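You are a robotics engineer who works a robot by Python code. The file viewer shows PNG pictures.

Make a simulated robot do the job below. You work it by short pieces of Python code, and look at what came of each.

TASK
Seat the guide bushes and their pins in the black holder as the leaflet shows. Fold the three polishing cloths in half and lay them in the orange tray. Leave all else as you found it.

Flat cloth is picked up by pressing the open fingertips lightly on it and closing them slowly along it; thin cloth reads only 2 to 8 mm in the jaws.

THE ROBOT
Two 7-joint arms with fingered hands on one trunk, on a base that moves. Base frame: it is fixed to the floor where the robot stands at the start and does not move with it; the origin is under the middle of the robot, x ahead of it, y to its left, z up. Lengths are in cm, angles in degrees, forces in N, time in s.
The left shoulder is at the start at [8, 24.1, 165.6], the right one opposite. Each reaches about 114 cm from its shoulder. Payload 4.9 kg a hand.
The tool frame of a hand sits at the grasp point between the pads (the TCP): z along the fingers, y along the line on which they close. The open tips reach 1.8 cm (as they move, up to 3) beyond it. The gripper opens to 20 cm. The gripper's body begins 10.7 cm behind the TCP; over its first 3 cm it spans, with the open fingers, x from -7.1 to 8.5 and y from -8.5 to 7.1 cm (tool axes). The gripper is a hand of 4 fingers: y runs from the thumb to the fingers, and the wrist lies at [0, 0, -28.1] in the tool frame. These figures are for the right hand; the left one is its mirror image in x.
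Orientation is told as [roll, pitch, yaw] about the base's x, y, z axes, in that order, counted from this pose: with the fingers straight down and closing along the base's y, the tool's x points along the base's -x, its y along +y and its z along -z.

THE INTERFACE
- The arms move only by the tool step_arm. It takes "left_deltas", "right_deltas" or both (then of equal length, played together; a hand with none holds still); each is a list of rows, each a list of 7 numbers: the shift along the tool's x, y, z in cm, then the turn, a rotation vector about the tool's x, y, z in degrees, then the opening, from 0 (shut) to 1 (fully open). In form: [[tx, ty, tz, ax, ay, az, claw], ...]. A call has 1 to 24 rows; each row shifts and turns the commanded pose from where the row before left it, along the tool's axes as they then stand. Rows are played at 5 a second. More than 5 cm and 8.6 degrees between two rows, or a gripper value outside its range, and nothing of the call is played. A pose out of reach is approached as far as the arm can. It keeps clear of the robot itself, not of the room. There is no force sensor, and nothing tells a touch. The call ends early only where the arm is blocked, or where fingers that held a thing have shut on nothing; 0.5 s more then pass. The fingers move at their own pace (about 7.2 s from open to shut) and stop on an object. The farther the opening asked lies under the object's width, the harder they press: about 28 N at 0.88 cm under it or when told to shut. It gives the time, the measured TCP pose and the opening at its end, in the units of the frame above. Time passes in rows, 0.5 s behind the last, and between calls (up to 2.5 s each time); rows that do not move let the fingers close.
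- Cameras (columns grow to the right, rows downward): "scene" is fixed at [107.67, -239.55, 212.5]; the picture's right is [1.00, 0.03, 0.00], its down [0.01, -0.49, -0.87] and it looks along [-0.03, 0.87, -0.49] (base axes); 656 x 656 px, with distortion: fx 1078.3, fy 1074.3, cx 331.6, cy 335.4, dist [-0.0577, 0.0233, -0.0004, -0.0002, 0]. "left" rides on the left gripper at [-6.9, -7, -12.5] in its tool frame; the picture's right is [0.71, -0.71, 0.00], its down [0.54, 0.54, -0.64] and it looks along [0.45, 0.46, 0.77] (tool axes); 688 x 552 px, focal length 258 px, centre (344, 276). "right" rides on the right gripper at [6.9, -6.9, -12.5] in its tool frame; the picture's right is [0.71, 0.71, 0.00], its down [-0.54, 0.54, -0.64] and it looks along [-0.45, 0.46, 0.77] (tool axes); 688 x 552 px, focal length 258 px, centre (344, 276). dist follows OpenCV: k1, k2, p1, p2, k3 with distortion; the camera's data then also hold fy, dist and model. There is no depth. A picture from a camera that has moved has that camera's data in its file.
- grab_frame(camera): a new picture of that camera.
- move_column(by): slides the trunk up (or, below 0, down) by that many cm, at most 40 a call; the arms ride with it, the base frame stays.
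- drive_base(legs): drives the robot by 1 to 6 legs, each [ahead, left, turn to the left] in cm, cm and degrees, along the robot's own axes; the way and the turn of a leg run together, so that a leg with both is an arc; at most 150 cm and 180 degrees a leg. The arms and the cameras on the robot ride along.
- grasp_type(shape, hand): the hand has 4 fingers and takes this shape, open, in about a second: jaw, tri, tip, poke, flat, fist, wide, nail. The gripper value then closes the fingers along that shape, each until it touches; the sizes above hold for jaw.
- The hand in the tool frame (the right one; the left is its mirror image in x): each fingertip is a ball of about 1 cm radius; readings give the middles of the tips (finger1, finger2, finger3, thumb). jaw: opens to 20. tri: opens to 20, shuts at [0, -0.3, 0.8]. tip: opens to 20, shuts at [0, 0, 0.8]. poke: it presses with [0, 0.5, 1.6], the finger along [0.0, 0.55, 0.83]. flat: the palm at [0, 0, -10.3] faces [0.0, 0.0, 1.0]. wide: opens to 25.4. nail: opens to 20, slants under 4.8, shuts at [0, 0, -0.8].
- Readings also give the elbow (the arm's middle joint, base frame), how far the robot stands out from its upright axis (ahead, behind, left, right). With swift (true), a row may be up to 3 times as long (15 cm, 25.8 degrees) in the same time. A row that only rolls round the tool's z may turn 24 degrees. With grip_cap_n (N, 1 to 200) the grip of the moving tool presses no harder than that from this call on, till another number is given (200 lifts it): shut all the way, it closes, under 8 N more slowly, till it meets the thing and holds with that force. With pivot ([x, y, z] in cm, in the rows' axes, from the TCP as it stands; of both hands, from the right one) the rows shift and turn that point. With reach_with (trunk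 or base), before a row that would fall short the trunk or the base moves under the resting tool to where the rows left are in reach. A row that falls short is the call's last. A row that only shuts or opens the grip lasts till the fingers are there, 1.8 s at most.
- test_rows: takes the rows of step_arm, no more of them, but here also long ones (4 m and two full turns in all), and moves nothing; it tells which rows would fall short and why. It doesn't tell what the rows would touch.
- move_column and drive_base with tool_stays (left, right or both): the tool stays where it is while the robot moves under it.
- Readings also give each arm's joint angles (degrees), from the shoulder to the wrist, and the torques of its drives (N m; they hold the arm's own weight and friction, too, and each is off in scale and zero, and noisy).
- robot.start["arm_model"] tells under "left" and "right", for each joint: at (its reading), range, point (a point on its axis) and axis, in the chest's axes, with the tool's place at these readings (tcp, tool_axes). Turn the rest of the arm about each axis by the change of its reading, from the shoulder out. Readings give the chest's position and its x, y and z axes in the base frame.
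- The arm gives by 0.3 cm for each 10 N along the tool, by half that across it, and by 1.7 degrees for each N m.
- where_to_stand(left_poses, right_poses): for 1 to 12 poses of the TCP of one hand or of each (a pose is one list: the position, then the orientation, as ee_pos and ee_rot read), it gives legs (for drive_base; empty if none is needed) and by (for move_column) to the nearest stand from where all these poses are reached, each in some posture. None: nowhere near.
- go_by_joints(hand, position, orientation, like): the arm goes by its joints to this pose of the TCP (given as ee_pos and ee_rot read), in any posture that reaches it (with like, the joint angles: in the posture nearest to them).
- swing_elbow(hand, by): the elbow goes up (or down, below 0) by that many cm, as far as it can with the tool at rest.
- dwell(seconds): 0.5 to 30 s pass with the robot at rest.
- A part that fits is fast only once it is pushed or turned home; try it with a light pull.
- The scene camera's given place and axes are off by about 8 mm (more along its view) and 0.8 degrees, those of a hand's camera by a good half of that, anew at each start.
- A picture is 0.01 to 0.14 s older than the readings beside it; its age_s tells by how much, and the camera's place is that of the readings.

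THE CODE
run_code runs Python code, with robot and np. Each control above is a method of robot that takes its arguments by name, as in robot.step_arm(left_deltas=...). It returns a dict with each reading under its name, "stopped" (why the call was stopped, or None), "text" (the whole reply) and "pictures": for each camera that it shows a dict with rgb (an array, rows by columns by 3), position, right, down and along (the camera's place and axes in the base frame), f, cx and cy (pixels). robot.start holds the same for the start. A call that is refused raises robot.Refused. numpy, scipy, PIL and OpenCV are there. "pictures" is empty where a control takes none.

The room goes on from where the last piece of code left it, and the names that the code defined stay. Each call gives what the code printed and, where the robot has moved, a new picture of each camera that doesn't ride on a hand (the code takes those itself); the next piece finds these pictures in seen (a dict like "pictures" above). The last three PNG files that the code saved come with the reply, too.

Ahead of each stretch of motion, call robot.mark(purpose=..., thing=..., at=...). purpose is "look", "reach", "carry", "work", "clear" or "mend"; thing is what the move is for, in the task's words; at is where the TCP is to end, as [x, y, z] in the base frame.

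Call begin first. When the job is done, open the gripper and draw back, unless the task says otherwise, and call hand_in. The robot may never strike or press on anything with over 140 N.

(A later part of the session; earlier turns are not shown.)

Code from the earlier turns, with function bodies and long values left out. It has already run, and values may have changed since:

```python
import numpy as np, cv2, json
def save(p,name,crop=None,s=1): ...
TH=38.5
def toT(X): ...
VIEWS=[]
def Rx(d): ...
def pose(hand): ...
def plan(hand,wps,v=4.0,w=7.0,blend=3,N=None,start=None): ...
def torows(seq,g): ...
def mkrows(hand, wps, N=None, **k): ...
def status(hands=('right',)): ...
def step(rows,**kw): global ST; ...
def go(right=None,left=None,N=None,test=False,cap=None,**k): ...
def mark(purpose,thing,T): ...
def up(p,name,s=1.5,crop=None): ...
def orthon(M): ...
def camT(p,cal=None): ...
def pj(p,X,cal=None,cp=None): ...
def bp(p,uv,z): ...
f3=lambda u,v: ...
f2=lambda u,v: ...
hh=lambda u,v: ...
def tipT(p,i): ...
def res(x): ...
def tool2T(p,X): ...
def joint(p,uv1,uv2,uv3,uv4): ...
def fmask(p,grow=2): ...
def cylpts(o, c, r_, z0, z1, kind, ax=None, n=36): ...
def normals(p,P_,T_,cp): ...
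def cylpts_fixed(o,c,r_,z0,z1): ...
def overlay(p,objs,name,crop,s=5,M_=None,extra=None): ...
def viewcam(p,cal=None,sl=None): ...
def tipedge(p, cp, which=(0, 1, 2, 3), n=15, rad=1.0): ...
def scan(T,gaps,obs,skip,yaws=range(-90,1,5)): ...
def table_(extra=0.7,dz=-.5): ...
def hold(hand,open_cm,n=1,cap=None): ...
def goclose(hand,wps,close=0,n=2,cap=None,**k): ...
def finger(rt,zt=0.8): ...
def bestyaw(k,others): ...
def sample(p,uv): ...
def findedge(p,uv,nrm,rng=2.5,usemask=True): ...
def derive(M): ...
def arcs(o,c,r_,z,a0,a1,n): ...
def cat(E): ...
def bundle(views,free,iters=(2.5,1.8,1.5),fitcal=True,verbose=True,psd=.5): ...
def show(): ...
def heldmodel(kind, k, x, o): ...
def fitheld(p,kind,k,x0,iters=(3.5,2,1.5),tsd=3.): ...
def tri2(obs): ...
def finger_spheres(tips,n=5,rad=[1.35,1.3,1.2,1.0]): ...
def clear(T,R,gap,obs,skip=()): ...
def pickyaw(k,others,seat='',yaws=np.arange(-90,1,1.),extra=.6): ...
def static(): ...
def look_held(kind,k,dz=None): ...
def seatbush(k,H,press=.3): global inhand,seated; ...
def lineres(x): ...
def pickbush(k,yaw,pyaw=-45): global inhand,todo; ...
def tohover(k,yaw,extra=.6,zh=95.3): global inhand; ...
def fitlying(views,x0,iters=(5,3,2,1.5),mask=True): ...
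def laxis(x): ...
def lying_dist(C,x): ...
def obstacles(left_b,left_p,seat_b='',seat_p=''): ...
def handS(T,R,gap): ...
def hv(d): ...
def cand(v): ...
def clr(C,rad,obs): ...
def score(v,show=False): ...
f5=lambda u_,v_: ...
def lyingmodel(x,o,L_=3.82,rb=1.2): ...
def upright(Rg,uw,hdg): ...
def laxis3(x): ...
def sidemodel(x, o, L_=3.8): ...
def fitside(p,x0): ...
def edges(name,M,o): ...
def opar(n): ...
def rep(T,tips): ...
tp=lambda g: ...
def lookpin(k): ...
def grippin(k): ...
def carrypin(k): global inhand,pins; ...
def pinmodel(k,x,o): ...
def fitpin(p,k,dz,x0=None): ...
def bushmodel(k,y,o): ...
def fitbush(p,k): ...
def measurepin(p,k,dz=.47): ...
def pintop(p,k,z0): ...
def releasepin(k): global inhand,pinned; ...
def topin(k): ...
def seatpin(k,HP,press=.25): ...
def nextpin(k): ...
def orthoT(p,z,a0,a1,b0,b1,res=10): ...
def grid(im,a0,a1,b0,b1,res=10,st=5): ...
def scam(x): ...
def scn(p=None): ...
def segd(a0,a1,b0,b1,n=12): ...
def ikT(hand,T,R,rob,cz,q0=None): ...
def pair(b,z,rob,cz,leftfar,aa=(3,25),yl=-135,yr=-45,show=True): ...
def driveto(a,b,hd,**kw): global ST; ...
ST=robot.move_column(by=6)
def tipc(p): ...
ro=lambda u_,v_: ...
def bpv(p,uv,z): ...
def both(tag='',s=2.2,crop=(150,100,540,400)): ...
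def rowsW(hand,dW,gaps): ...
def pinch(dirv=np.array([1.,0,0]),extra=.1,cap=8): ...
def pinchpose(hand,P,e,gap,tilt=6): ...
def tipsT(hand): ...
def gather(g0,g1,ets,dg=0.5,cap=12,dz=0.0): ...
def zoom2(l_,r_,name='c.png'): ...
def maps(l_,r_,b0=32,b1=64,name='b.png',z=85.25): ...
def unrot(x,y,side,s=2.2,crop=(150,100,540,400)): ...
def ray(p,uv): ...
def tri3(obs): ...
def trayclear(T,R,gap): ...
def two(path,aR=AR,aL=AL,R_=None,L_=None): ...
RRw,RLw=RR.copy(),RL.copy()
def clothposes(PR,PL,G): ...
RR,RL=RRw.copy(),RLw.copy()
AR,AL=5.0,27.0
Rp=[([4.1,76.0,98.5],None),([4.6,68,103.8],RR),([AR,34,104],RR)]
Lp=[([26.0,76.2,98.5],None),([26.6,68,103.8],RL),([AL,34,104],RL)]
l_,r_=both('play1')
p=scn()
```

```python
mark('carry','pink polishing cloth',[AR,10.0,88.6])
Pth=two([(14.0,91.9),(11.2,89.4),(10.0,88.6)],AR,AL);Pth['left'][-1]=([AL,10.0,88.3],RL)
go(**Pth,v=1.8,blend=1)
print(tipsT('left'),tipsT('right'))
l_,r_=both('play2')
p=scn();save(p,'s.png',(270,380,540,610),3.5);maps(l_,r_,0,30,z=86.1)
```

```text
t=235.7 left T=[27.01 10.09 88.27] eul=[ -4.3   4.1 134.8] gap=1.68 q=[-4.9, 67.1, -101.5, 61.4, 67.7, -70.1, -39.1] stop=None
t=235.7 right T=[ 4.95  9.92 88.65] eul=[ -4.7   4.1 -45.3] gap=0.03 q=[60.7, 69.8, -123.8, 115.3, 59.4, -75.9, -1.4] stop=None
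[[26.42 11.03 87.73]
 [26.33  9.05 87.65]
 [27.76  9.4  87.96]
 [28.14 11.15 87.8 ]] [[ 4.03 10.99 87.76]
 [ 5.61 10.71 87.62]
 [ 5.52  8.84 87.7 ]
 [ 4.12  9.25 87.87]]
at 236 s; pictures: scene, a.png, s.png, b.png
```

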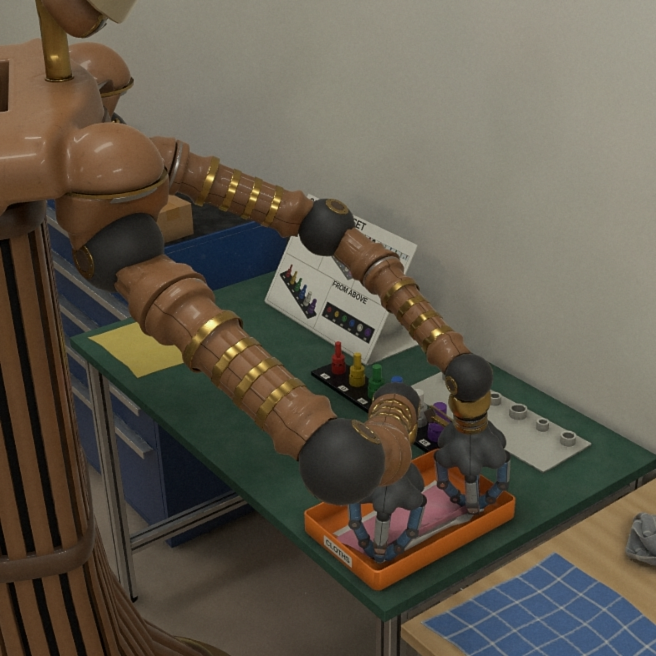

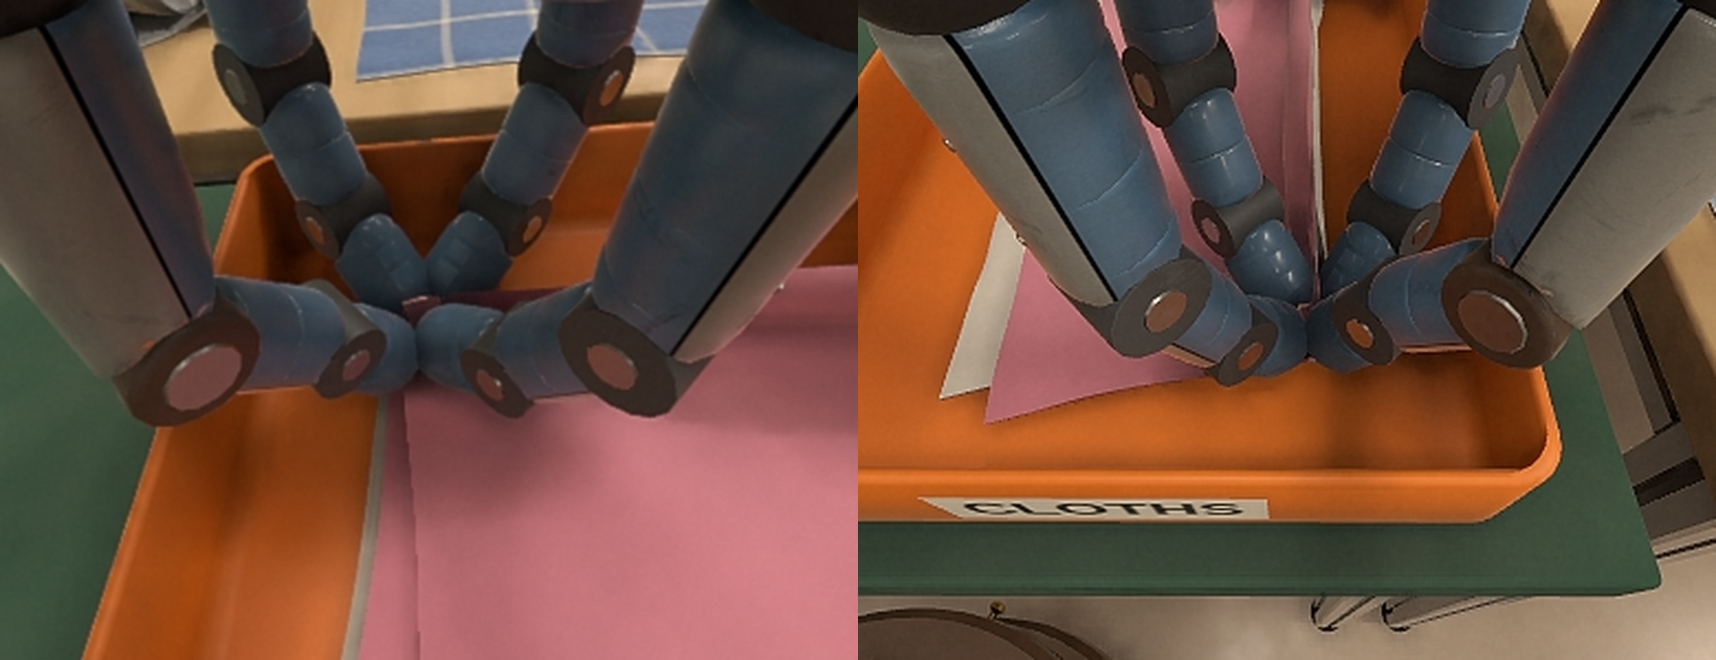

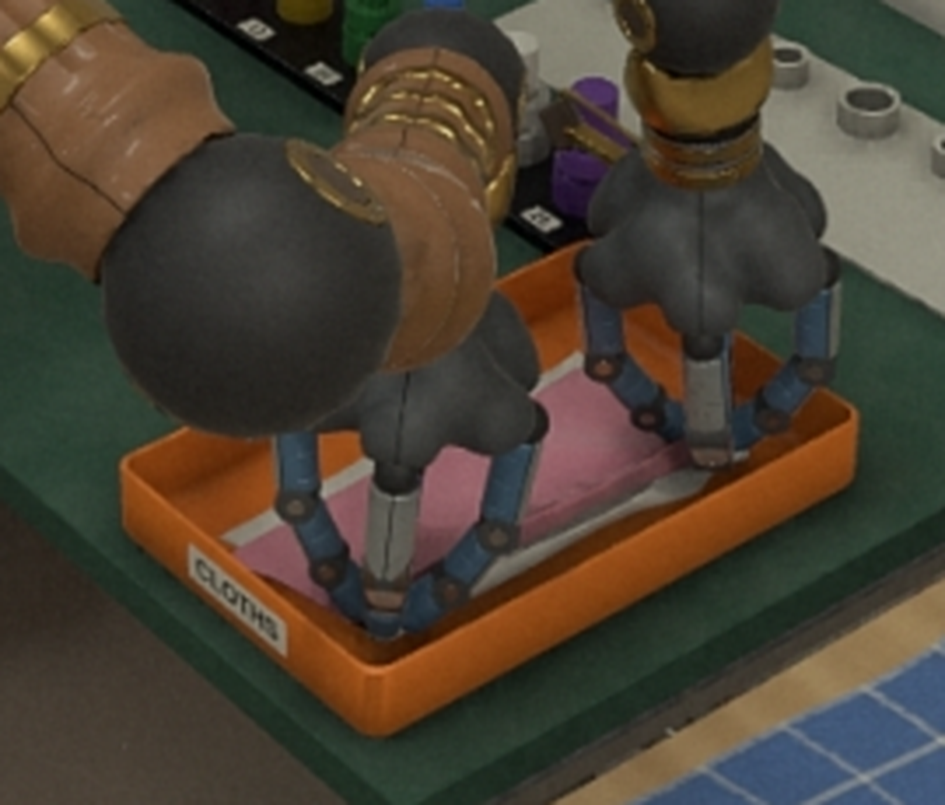

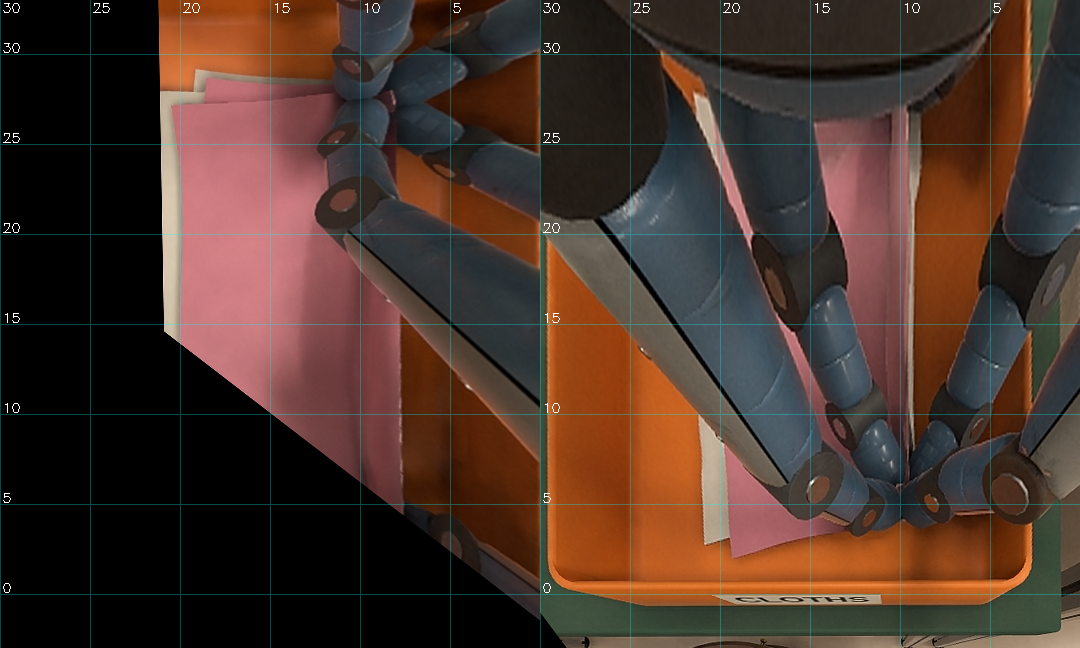

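```python
for b,z,g in ((9.6,88.7,2.4),(9.3,89.1,2.4),(9.1,89.9,2.4),(9.3,91.4,3)): print(trayclear([AR,b,z],RR,g),trayclear([AL,b,z],RL,g))
mark('clear','pink polishing cloth',[AR,15,98])
dR=[[0,0,0],[0,-.15,.05],[0,-.25,.1],[0,-.25,.35],[0,-.2,.8],[0,.2,1.6],[0,.8,2.4],[0,2.0,2.4],[0,2.4,1.5]]
dL=[[0,0,0],[0,-.2,.15],[0,-.3,.25],[0,-.25,.4],[0,-.2,.85],[0,.2,1.6],[0,.8,2.4],[0,2.0,2.4],[0,2.4,1.5]]
gs=[2.0,2.4,2.4,2.4,2.4,3,4,5,6]
step({'left':rowsW('left',dL,gs),'right':rowsW('right',dR,gs)})
l_,r_=both('rel2')
p=scn();save(p,'s.png',(270,380,540,610),3.5);maps(l_,r_,0,30,z=86.1)
```

```text
0.55 0.55
0.42 0.42
0.58 0.58
1.61 1.61
t=239.3 left T=[27.25 14.9  97.84] eul=[ -4.3   4.4 134.8] gap=5.93 q=[5.8, 73.5, -101.3, 81.1, 68.6, -77.8, -32.7] stop=None
t=239.3 right T=[ 5.02 14.81 97.86] eul=[ -4.8   4.2 -45.3] gap=6.02 q=[57.6, 73.6, -116.9, 126.0, 65.1, -83.5, 7.5] stop=None
at 239 s; pictures: scene, a.png, s.png, b.png
```

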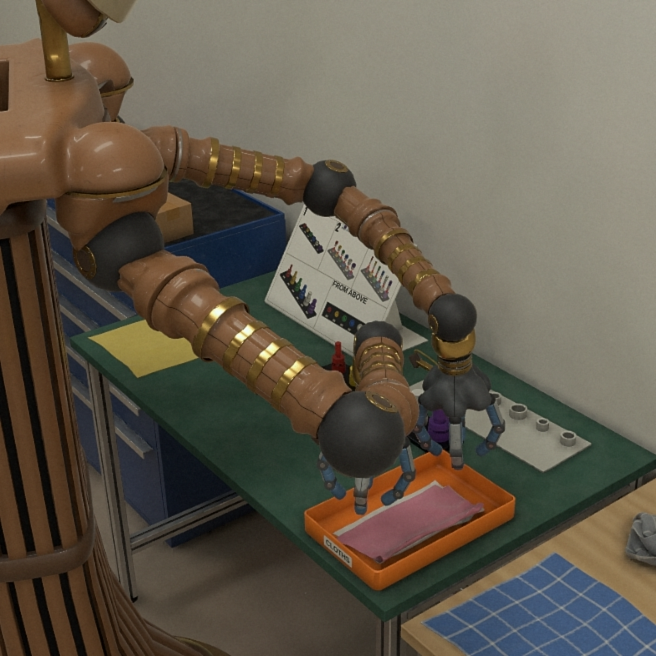

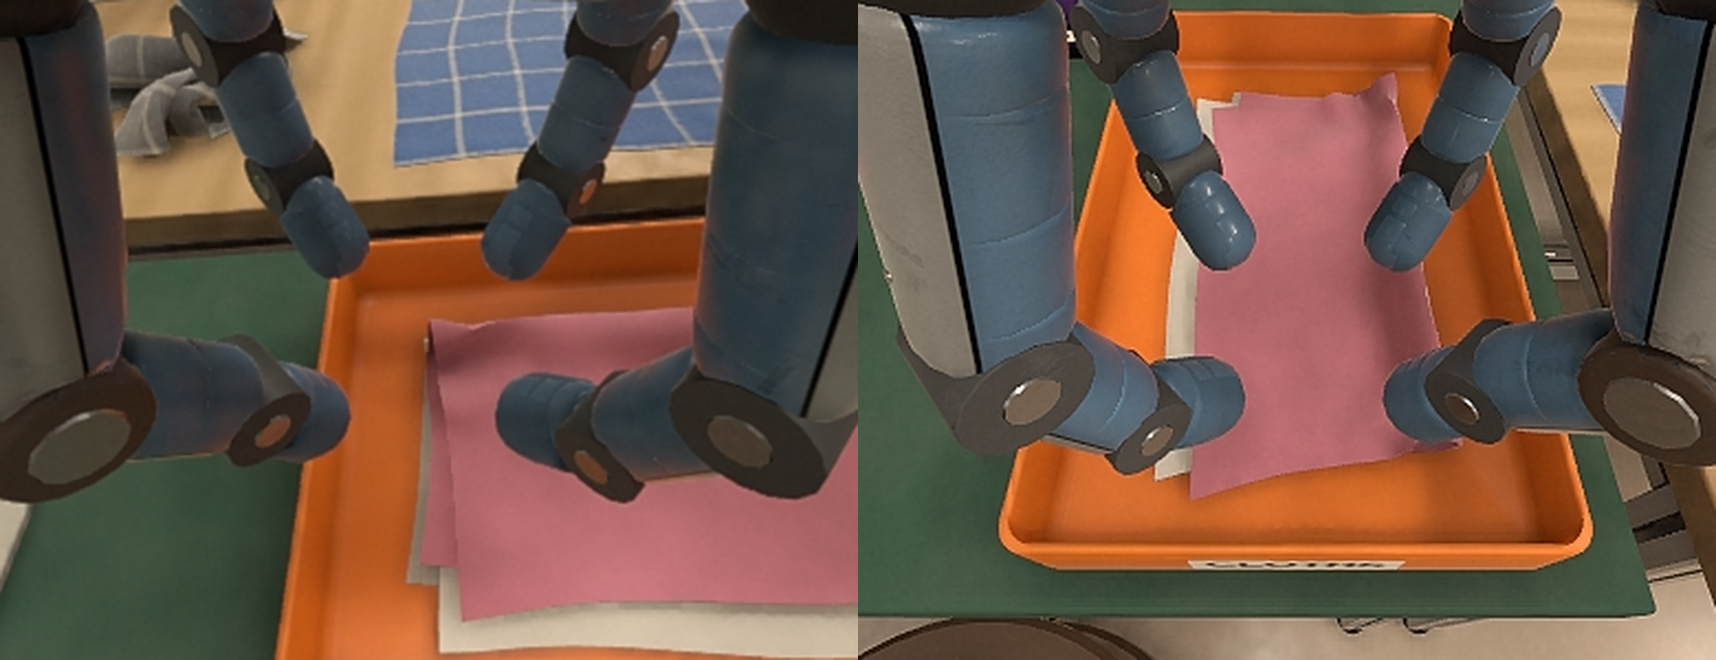

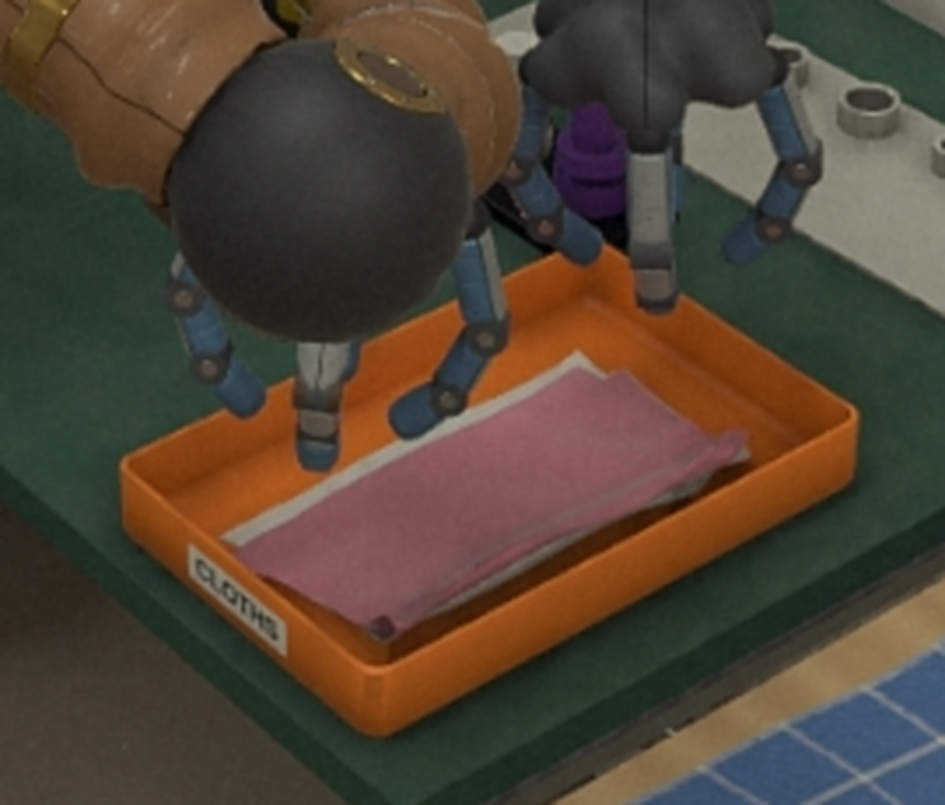

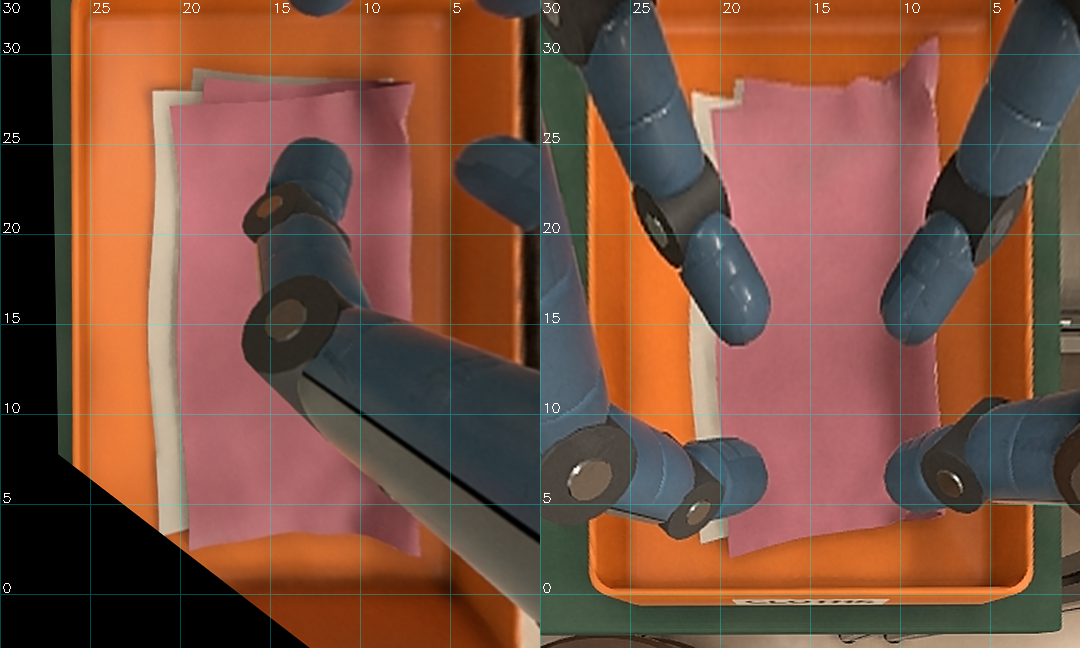

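```python
ims=[grid(orthoT(p,85.25,-3,33,89,123,17),-3,33,89,123,17)]
pc=[v for v in VIEWS if v['tag']=='pcarry' and v['cam']=='right'][-1]
ph=[v for v in VIEWS if v['tag']=='phover' and v['cam']=='right'][-1]
pl=[v for v in VIEWS if v['tag']=='plift' and v['cam']=='right'][-1]
for v in (pc,pl): ims.append(grid(orthoT(v,85.25,-3,33,89,123,17),-3,33,89,123,17))
save(np.hstack(ims),'b.png')
print(toT(ST['robot x, y, heading'][:2]),ST['robot x, y, heading'][2]-TH,ST['chest position'],ST['stands out'],ST['right_elbow'],toT(ST['right_elbow']),toT(ST['left_elbow']))
```

```text
[-28.65  51.69] -21.8 [58.34, -80.81, 150.07] [74.0, 30.0, 32.0, 66.0] [106.4, -126.8, 135.7] [-19.34 -14.52 135.7 ] [ 27.36  55.28 136.6 ]
at 239 s; pictures: b.png
```

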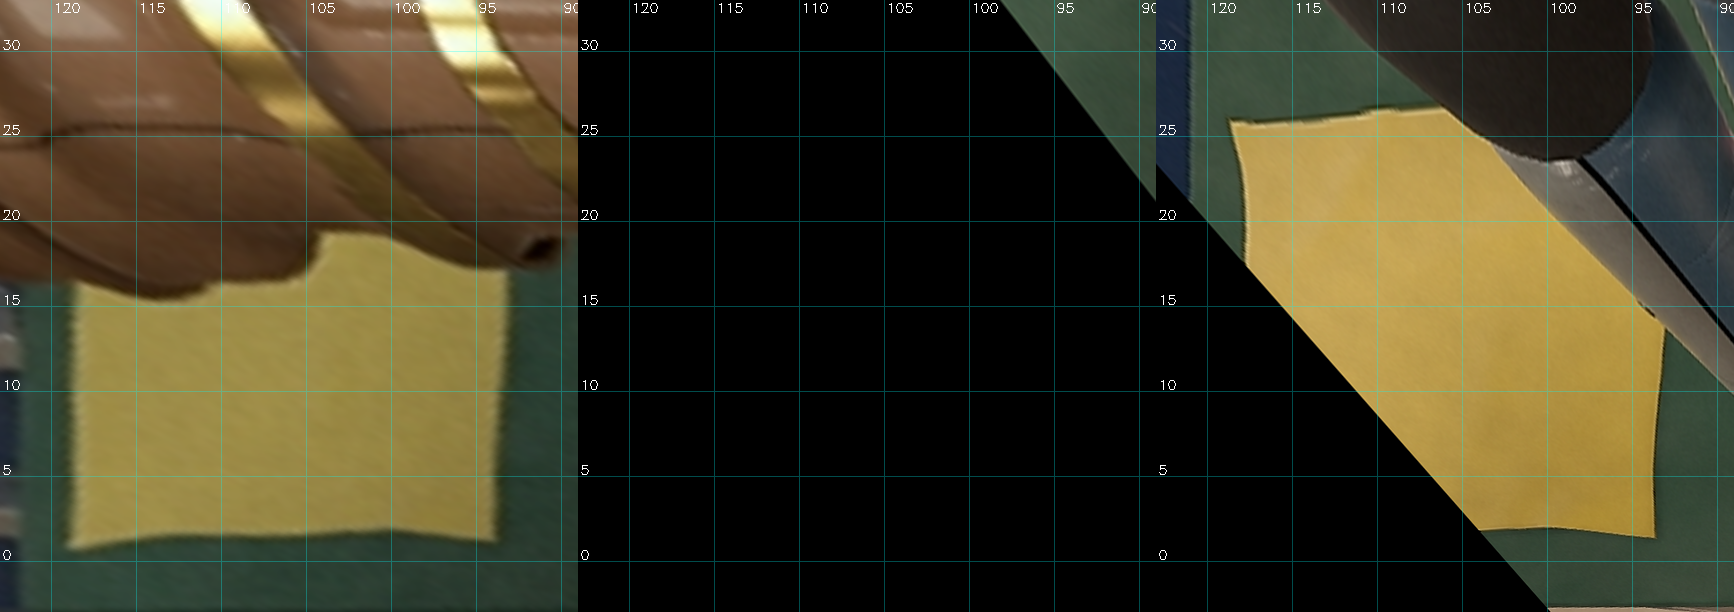

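```python
G0=8.6
(TR,RR,etR),(TL,RL,etL)=clothposes((4.1,106.7,85.86),(24.5,106.5,85.92),G0)
mark('reach','yellow polishing cloth',TR)
driveto(-28.6,78.0,-21.8)
up3=np.array([0,0,3.6])
Rp=[([3.5,60,97.5],None,G0),([1.0,97,95.5],RR,G0),(TR+up3,RR,G0)]
Lp=[([27.3,60,98],None,G0),([28.0,97,95.5],RL,G0),(TL+up3,RL,G0)]
go(right=Rp,left=Lp,v=4.6,blend=4,test=True)
```

```text
base [-28.55  78.98] -21.5
t=241.8 left T=[28.09 42.58 97.86] eul=[ -4.3   4.4 135.3] gap=5.93 q=[5.7, 73.5, -101.3, 81.1, 68.6, -77.8, -32.7] stop=None
t=241.8 right T=[ 5.9  42.31 97.88] eul=[ -4.8   4.1 -44.7] gap=6.03 q=[57.6, 73.6, -116.9, 126.0, 65.1, -83.5, 7.4] stop=None
16 rows every row is in reach
left fingertips at the last pose, as now bent (base frame): [[64.4, -2.2, 89.6], [67.8, -6.6, 89.6], [72.2, -3.2, 90.2], [68.8, 1.3, 90.2]]
right fingertips at the last pose, as now bent (base frame): [[42.5, -19.3, 90.1], [46.9, -15.9, 89.5], [50.3, -20.3, 89.5], [45.9, -23.8, 90.1]]
at 242 s; pictures: scene
```

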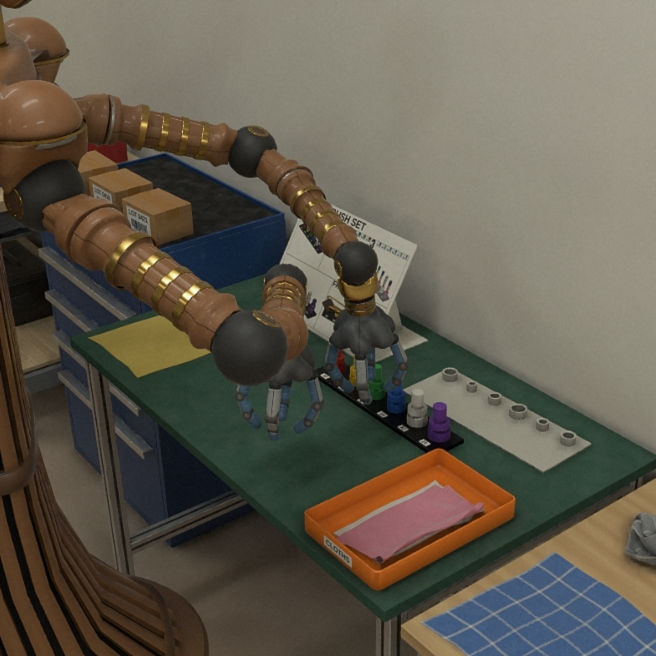

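```python
p=scn()
def atb(uv,b):
    o,v=ray(p,np.array(uv,float));return o+v*(b-o[1])/v[1]
for nm,uv in (('cab top wall end',(284,213)),('cab top near',(160,247)),('box top corner',(152,212)),('box top back',(192,203)),('box bottom',(155,245))):
    print(nm,[atb(uv,b) for b in (122,126,132)])
save(p,'s.png',(0,120,330,400),3)
l_,r_=both('drv');up(r_,'b.png',1.5)
```

```text
cab top wall end [array([ 62.28, 122.  , 101.25]), array([ 64.95, 126.  ,  99.28]), array([ 68.96, 132.  ,  96.33])]
cab top near [array([ 24.36, 122.  , 101.92]), array([ 26.36, 126.  ,  99.97]), array([ 29.35, 132.  ,  97.04])]
box top corner [array([ 23.15, 122.  , 111.75]), array([ 25.13, 126.  , 109.97]), array([ 28.09, 132.  , 107.3 ])]
box top back [array([ 34.51, 122.  , 111.23]), array([ 36.69, 126.  , 109.44]), array([ 39.96, 132.  , 106.76])]
box bottom [array([ 23.03, 122.  , 102.85]), array([ 25.01, 126.  , 100.91]), array([ 27.97, 132.  ,  98.  ])]
at 242 s; pictures: s.png, a.png, b.png
```

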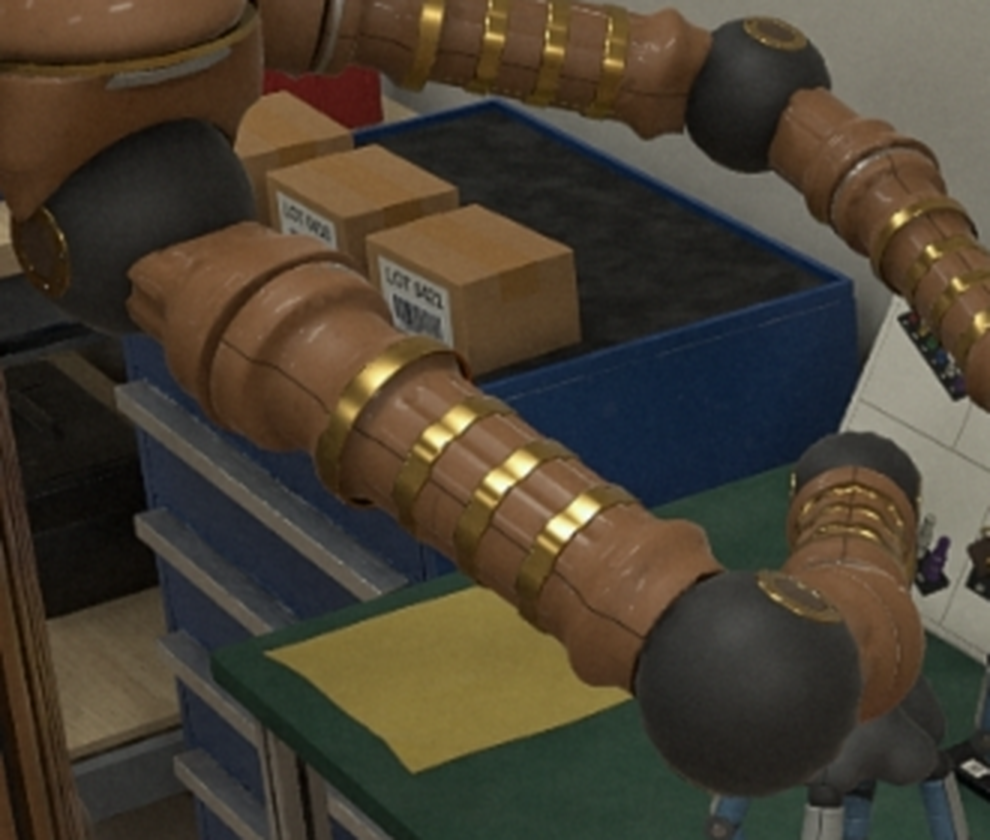

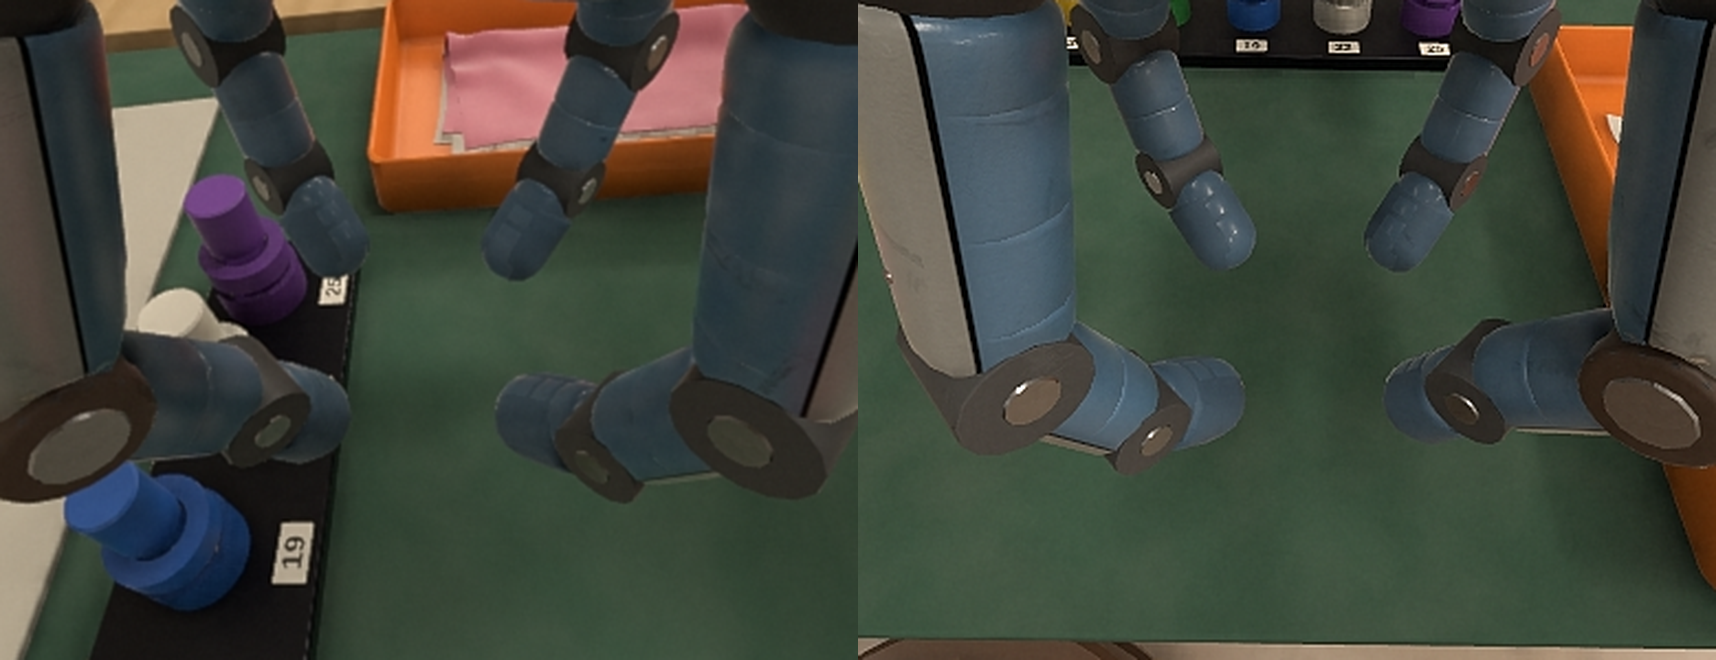

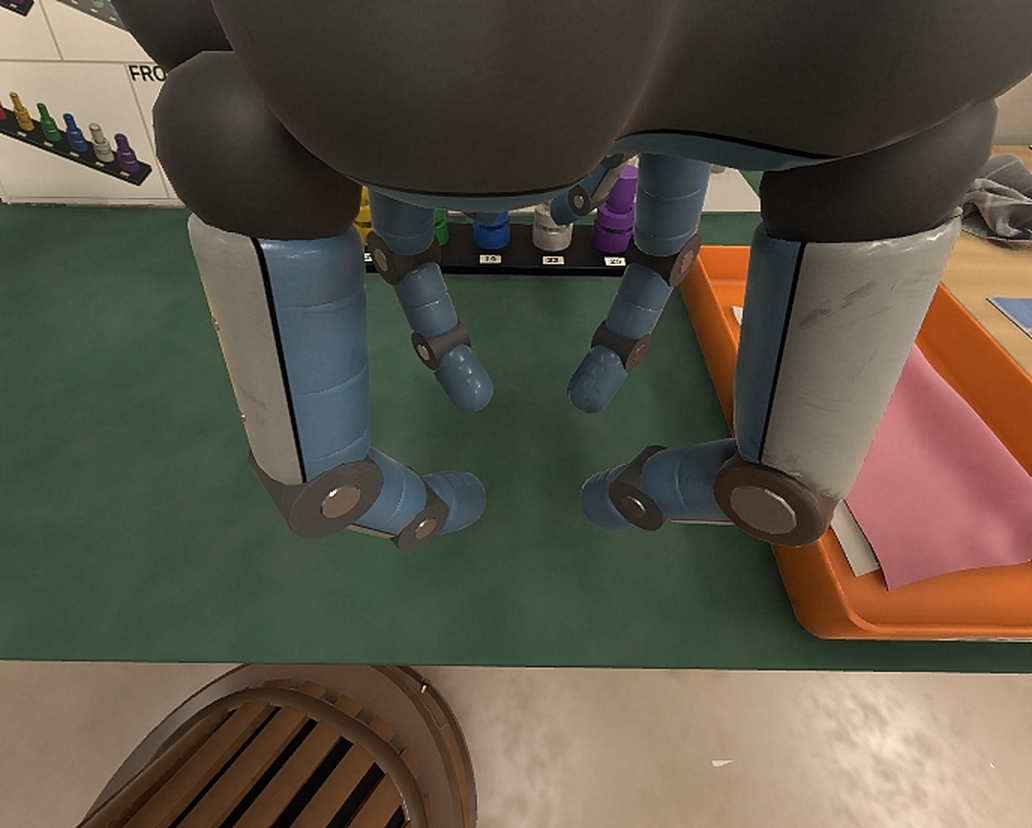

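```python
mark('reach','yellow polishing cloth',TR)
go(right=Rp,left=Lp,v=4.6,blend=4)
l_,r_=both('yhover');maps(l_,r_,90,122)
print(tipsT('left'),tipsT('right'),toT(ST['left_elbow']))
```

```text
t=246.3 left T=[ 28.03 106.34  90.65] eul=[ -4.1   4.4 134.2] gap=8.45 q=[83.6, 86.1, -135.8, 122.3, 50.4, -53.5, -59.2] stop=None
t=246.3 right T=[  0.46 106.57  90.64] eul=[ -4.3   4.3 -45.8] gap=8.61 q=[-33.7, 50.6, -86.1, 84.0, 56.2, -88.5, 50.4] stop=None
[[ 24.41 110.11  89.51]
 [ 24.45 102.63  89.53]
 [ 31.72 102.52  90.23]
 [ 31.86 109.95  90.21]] [[ -3.22 110.35  90.18]
 [  4.1  110.31  89.46]
 [  4.12 102.81  89.45]
 [ -3.37 102.84  90.28]] [ 11.3  136.29 144.09]
at 246 s; pictures: scene, a.png, b.png
```

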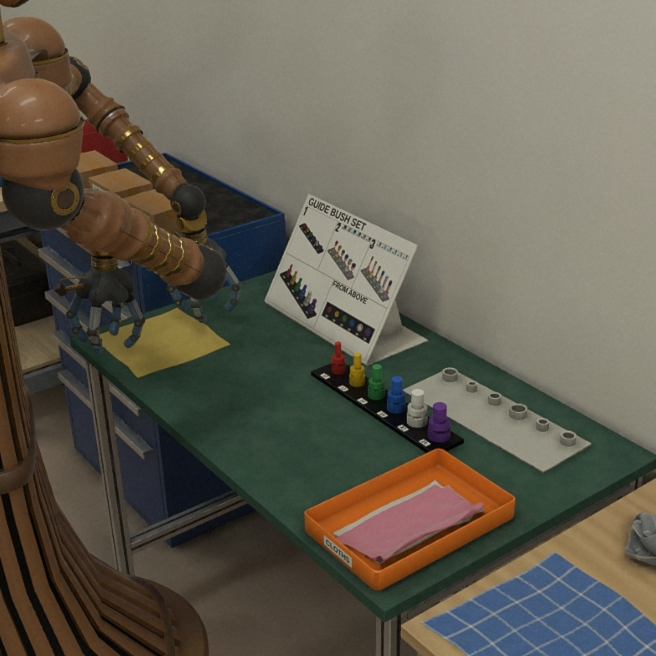

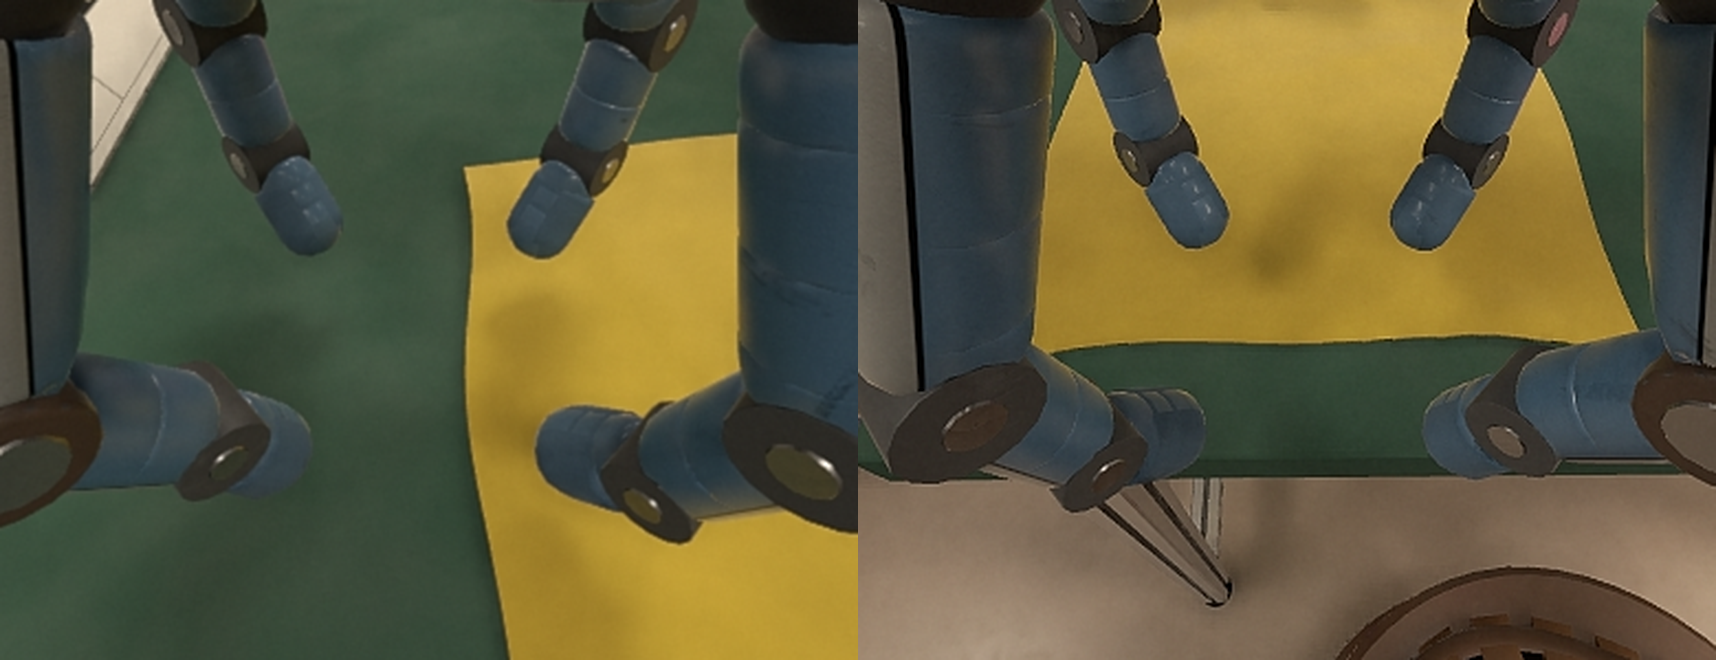

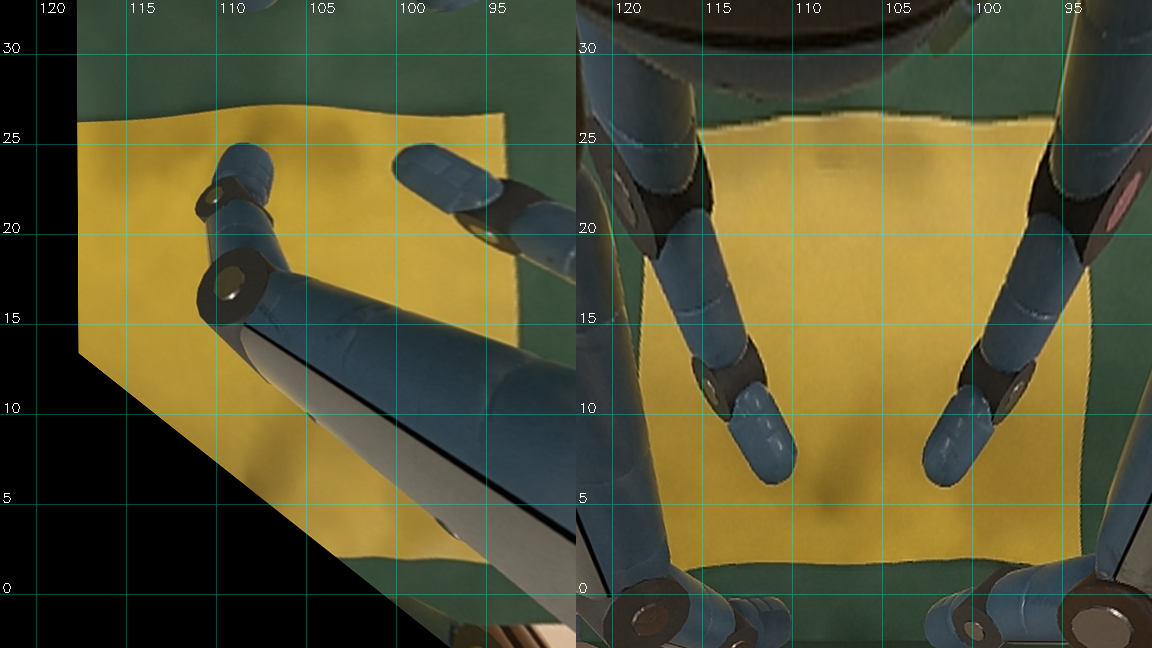

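```python
(TR,RR,etR),(TL,RL,etL)=clothposes((4.25,106.85,85.84),(24.55,106.85,85.92),G0)
mark('reach','yellow polishing cloth',TR)
go(right=[(TR,RR)],left=[(TL,RL)],v=1.3)
print(TR,TL);print(tipsT('left'),tipsT('right'))
lagR=pose('right')[0][2]-TR[2];lagL=pose('left')[0][2]-TL[2];print(lagR,lagL)
if lagR>.1 and lagL>.1:
    mark('work','yellow polishing cloth',TR+[2.4,0,-.4])
    gather(8.6,4.7,{'left':etL,'right':etR},dg=.3,dz=-.1)
    print(tipsT('left'),tipsT('right'))
l_,r_=both('yg1');maps(l_,r_,90,122)
p=scn();save(grid(orthoT(p,85.25,-3,33,90,122,18),-3,33,90,122,18),'s.png')
```

```text
t=247.5 left T=[ 28.08 106.85  87.35] eul=[ -4.2   4.2 134.6] gap=8.5 q=[83.2, 83.1, -137.8, 118.4, 48.3, -52.2, -59.5] stop=None
t=247.5 right T=[  0.56 106.87  87.22] eul=[ -4.2   4.  -45.3] gap=8.63 q=[-35.3, 49.1, -86.3, 79.4, 54.8, -85.5, 47.9] stop=None
[  0.61 106.85  87.03] [ 28.19 106.85  87.11]
[[ 24.47 110.5   86.1 ]
 [ 24.55 103.13  86.11]
 [ 31.79 103.06  86.91]
 [ 31.89 110.49  86.92]] [[ -3.15 110.62  86.73]
 [  4.08 110.62  86.19]
 [  4.03 103.1   86.05]
 [ -3.23 103.11  86.85]]
0.1926484789096179 0.24264847890961505
t=250.6 left T=[ 26.69 106.87  86.99] eul=[ -4.3   4.2 135.1] gap=5.04 q=[84.3, 82.4, -138.7, 119.7, 46.1, -53.0, -57.9] stop=None
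t=250.6 right T=[  1.9  106.91  86.92] eul=[ -4.3   4.3 -45.2] gap=4.71 q=[-35.3, 49.3, -85.6, 77.5, 55.3, -84.9, 46.0] stop=None
[[ 24.65 109.1   86.17]
 [ 24.44 104.77  86.1 ]
 [ 28.89 104.76  86.49]
 [ 29.01 109.1   86.58]] [[ -0.46 109.17  86.46]
 [  3.77 109.14  86.16]
 [  3.77 104.72  86.09]
 [ -0.53 104.62  86.41]]
at 251 s; pictures: scene, a.png, b.png, s.png
```

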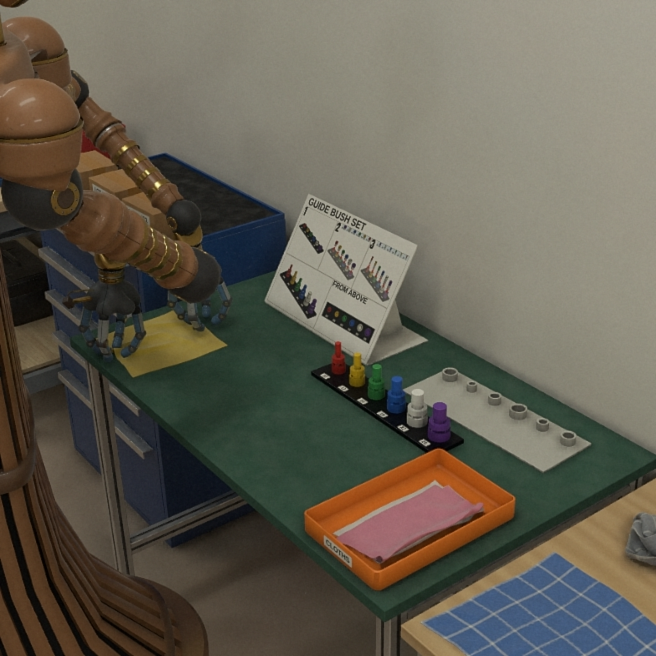

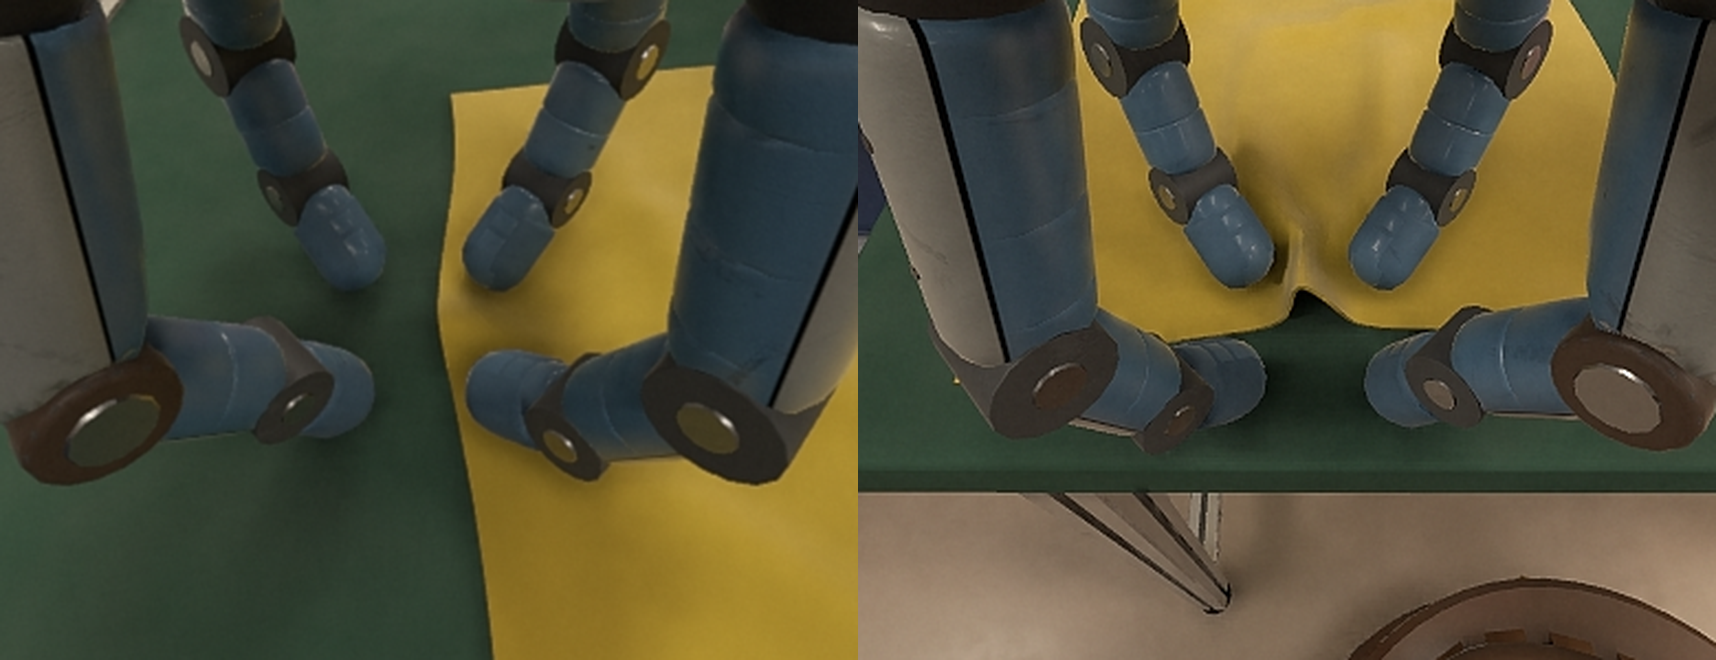

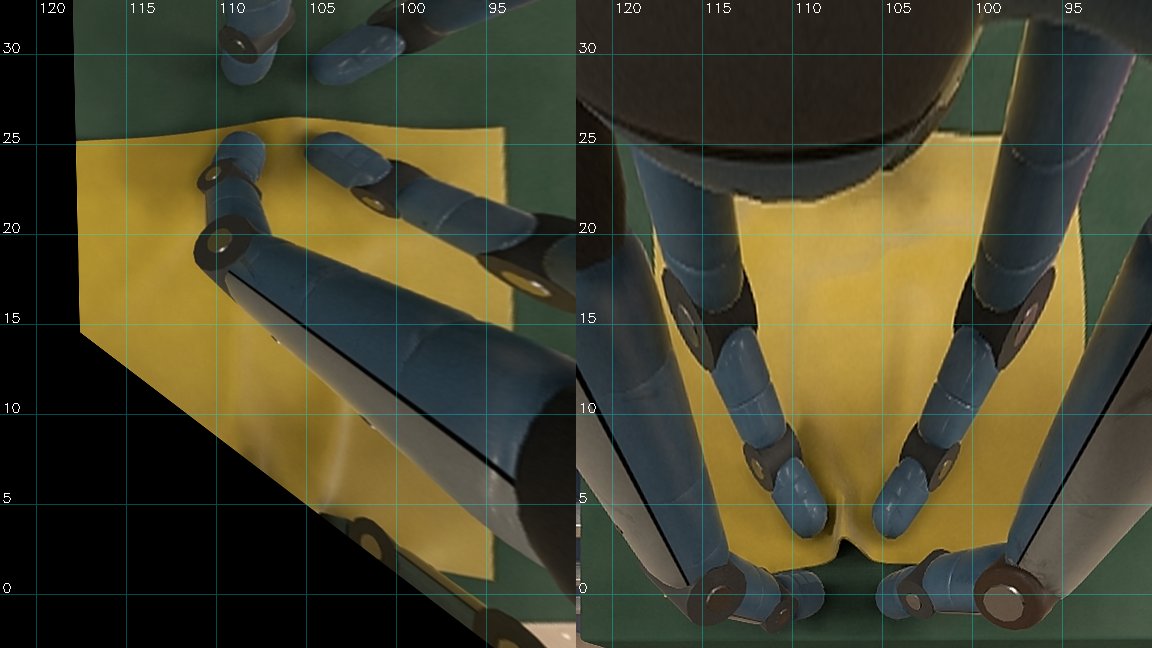

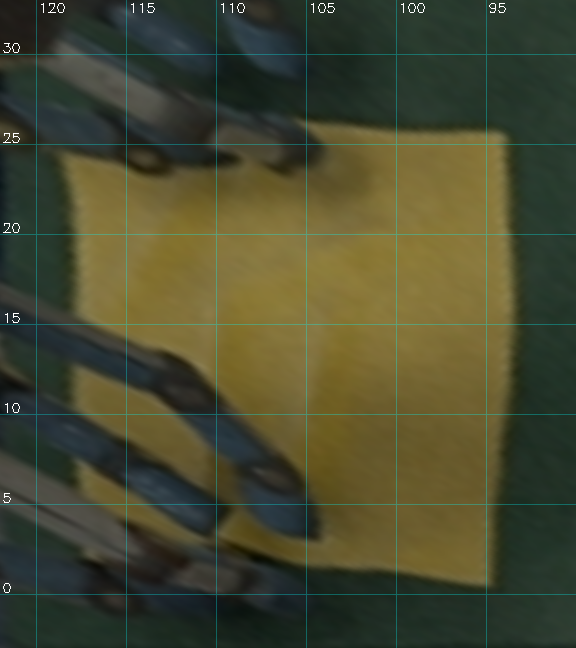

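```python
print(ST['left_fingertips'],ST['right_fingertips'])
up(r_,'b.png',7,(270,225,400,330));up(l_,'c.png',4,(190,150,420,380))
save(p,'s.png',(60,280,250,390),5.5)
```

```text
[[-3.07, -0.1, 0.61], [-0.18, 3.13, 0.65], [3.0, -0.01, 0.72], [0.04, -3.18, 0.65]] [[3.22, -0.03, 0.71], [0.2, 2.95, 0.56], [-2.93, -0.17, 0.63], [0.05, -3.29, 0.76]]
at 251 s; pictures: b.png, c.png, s.png
```

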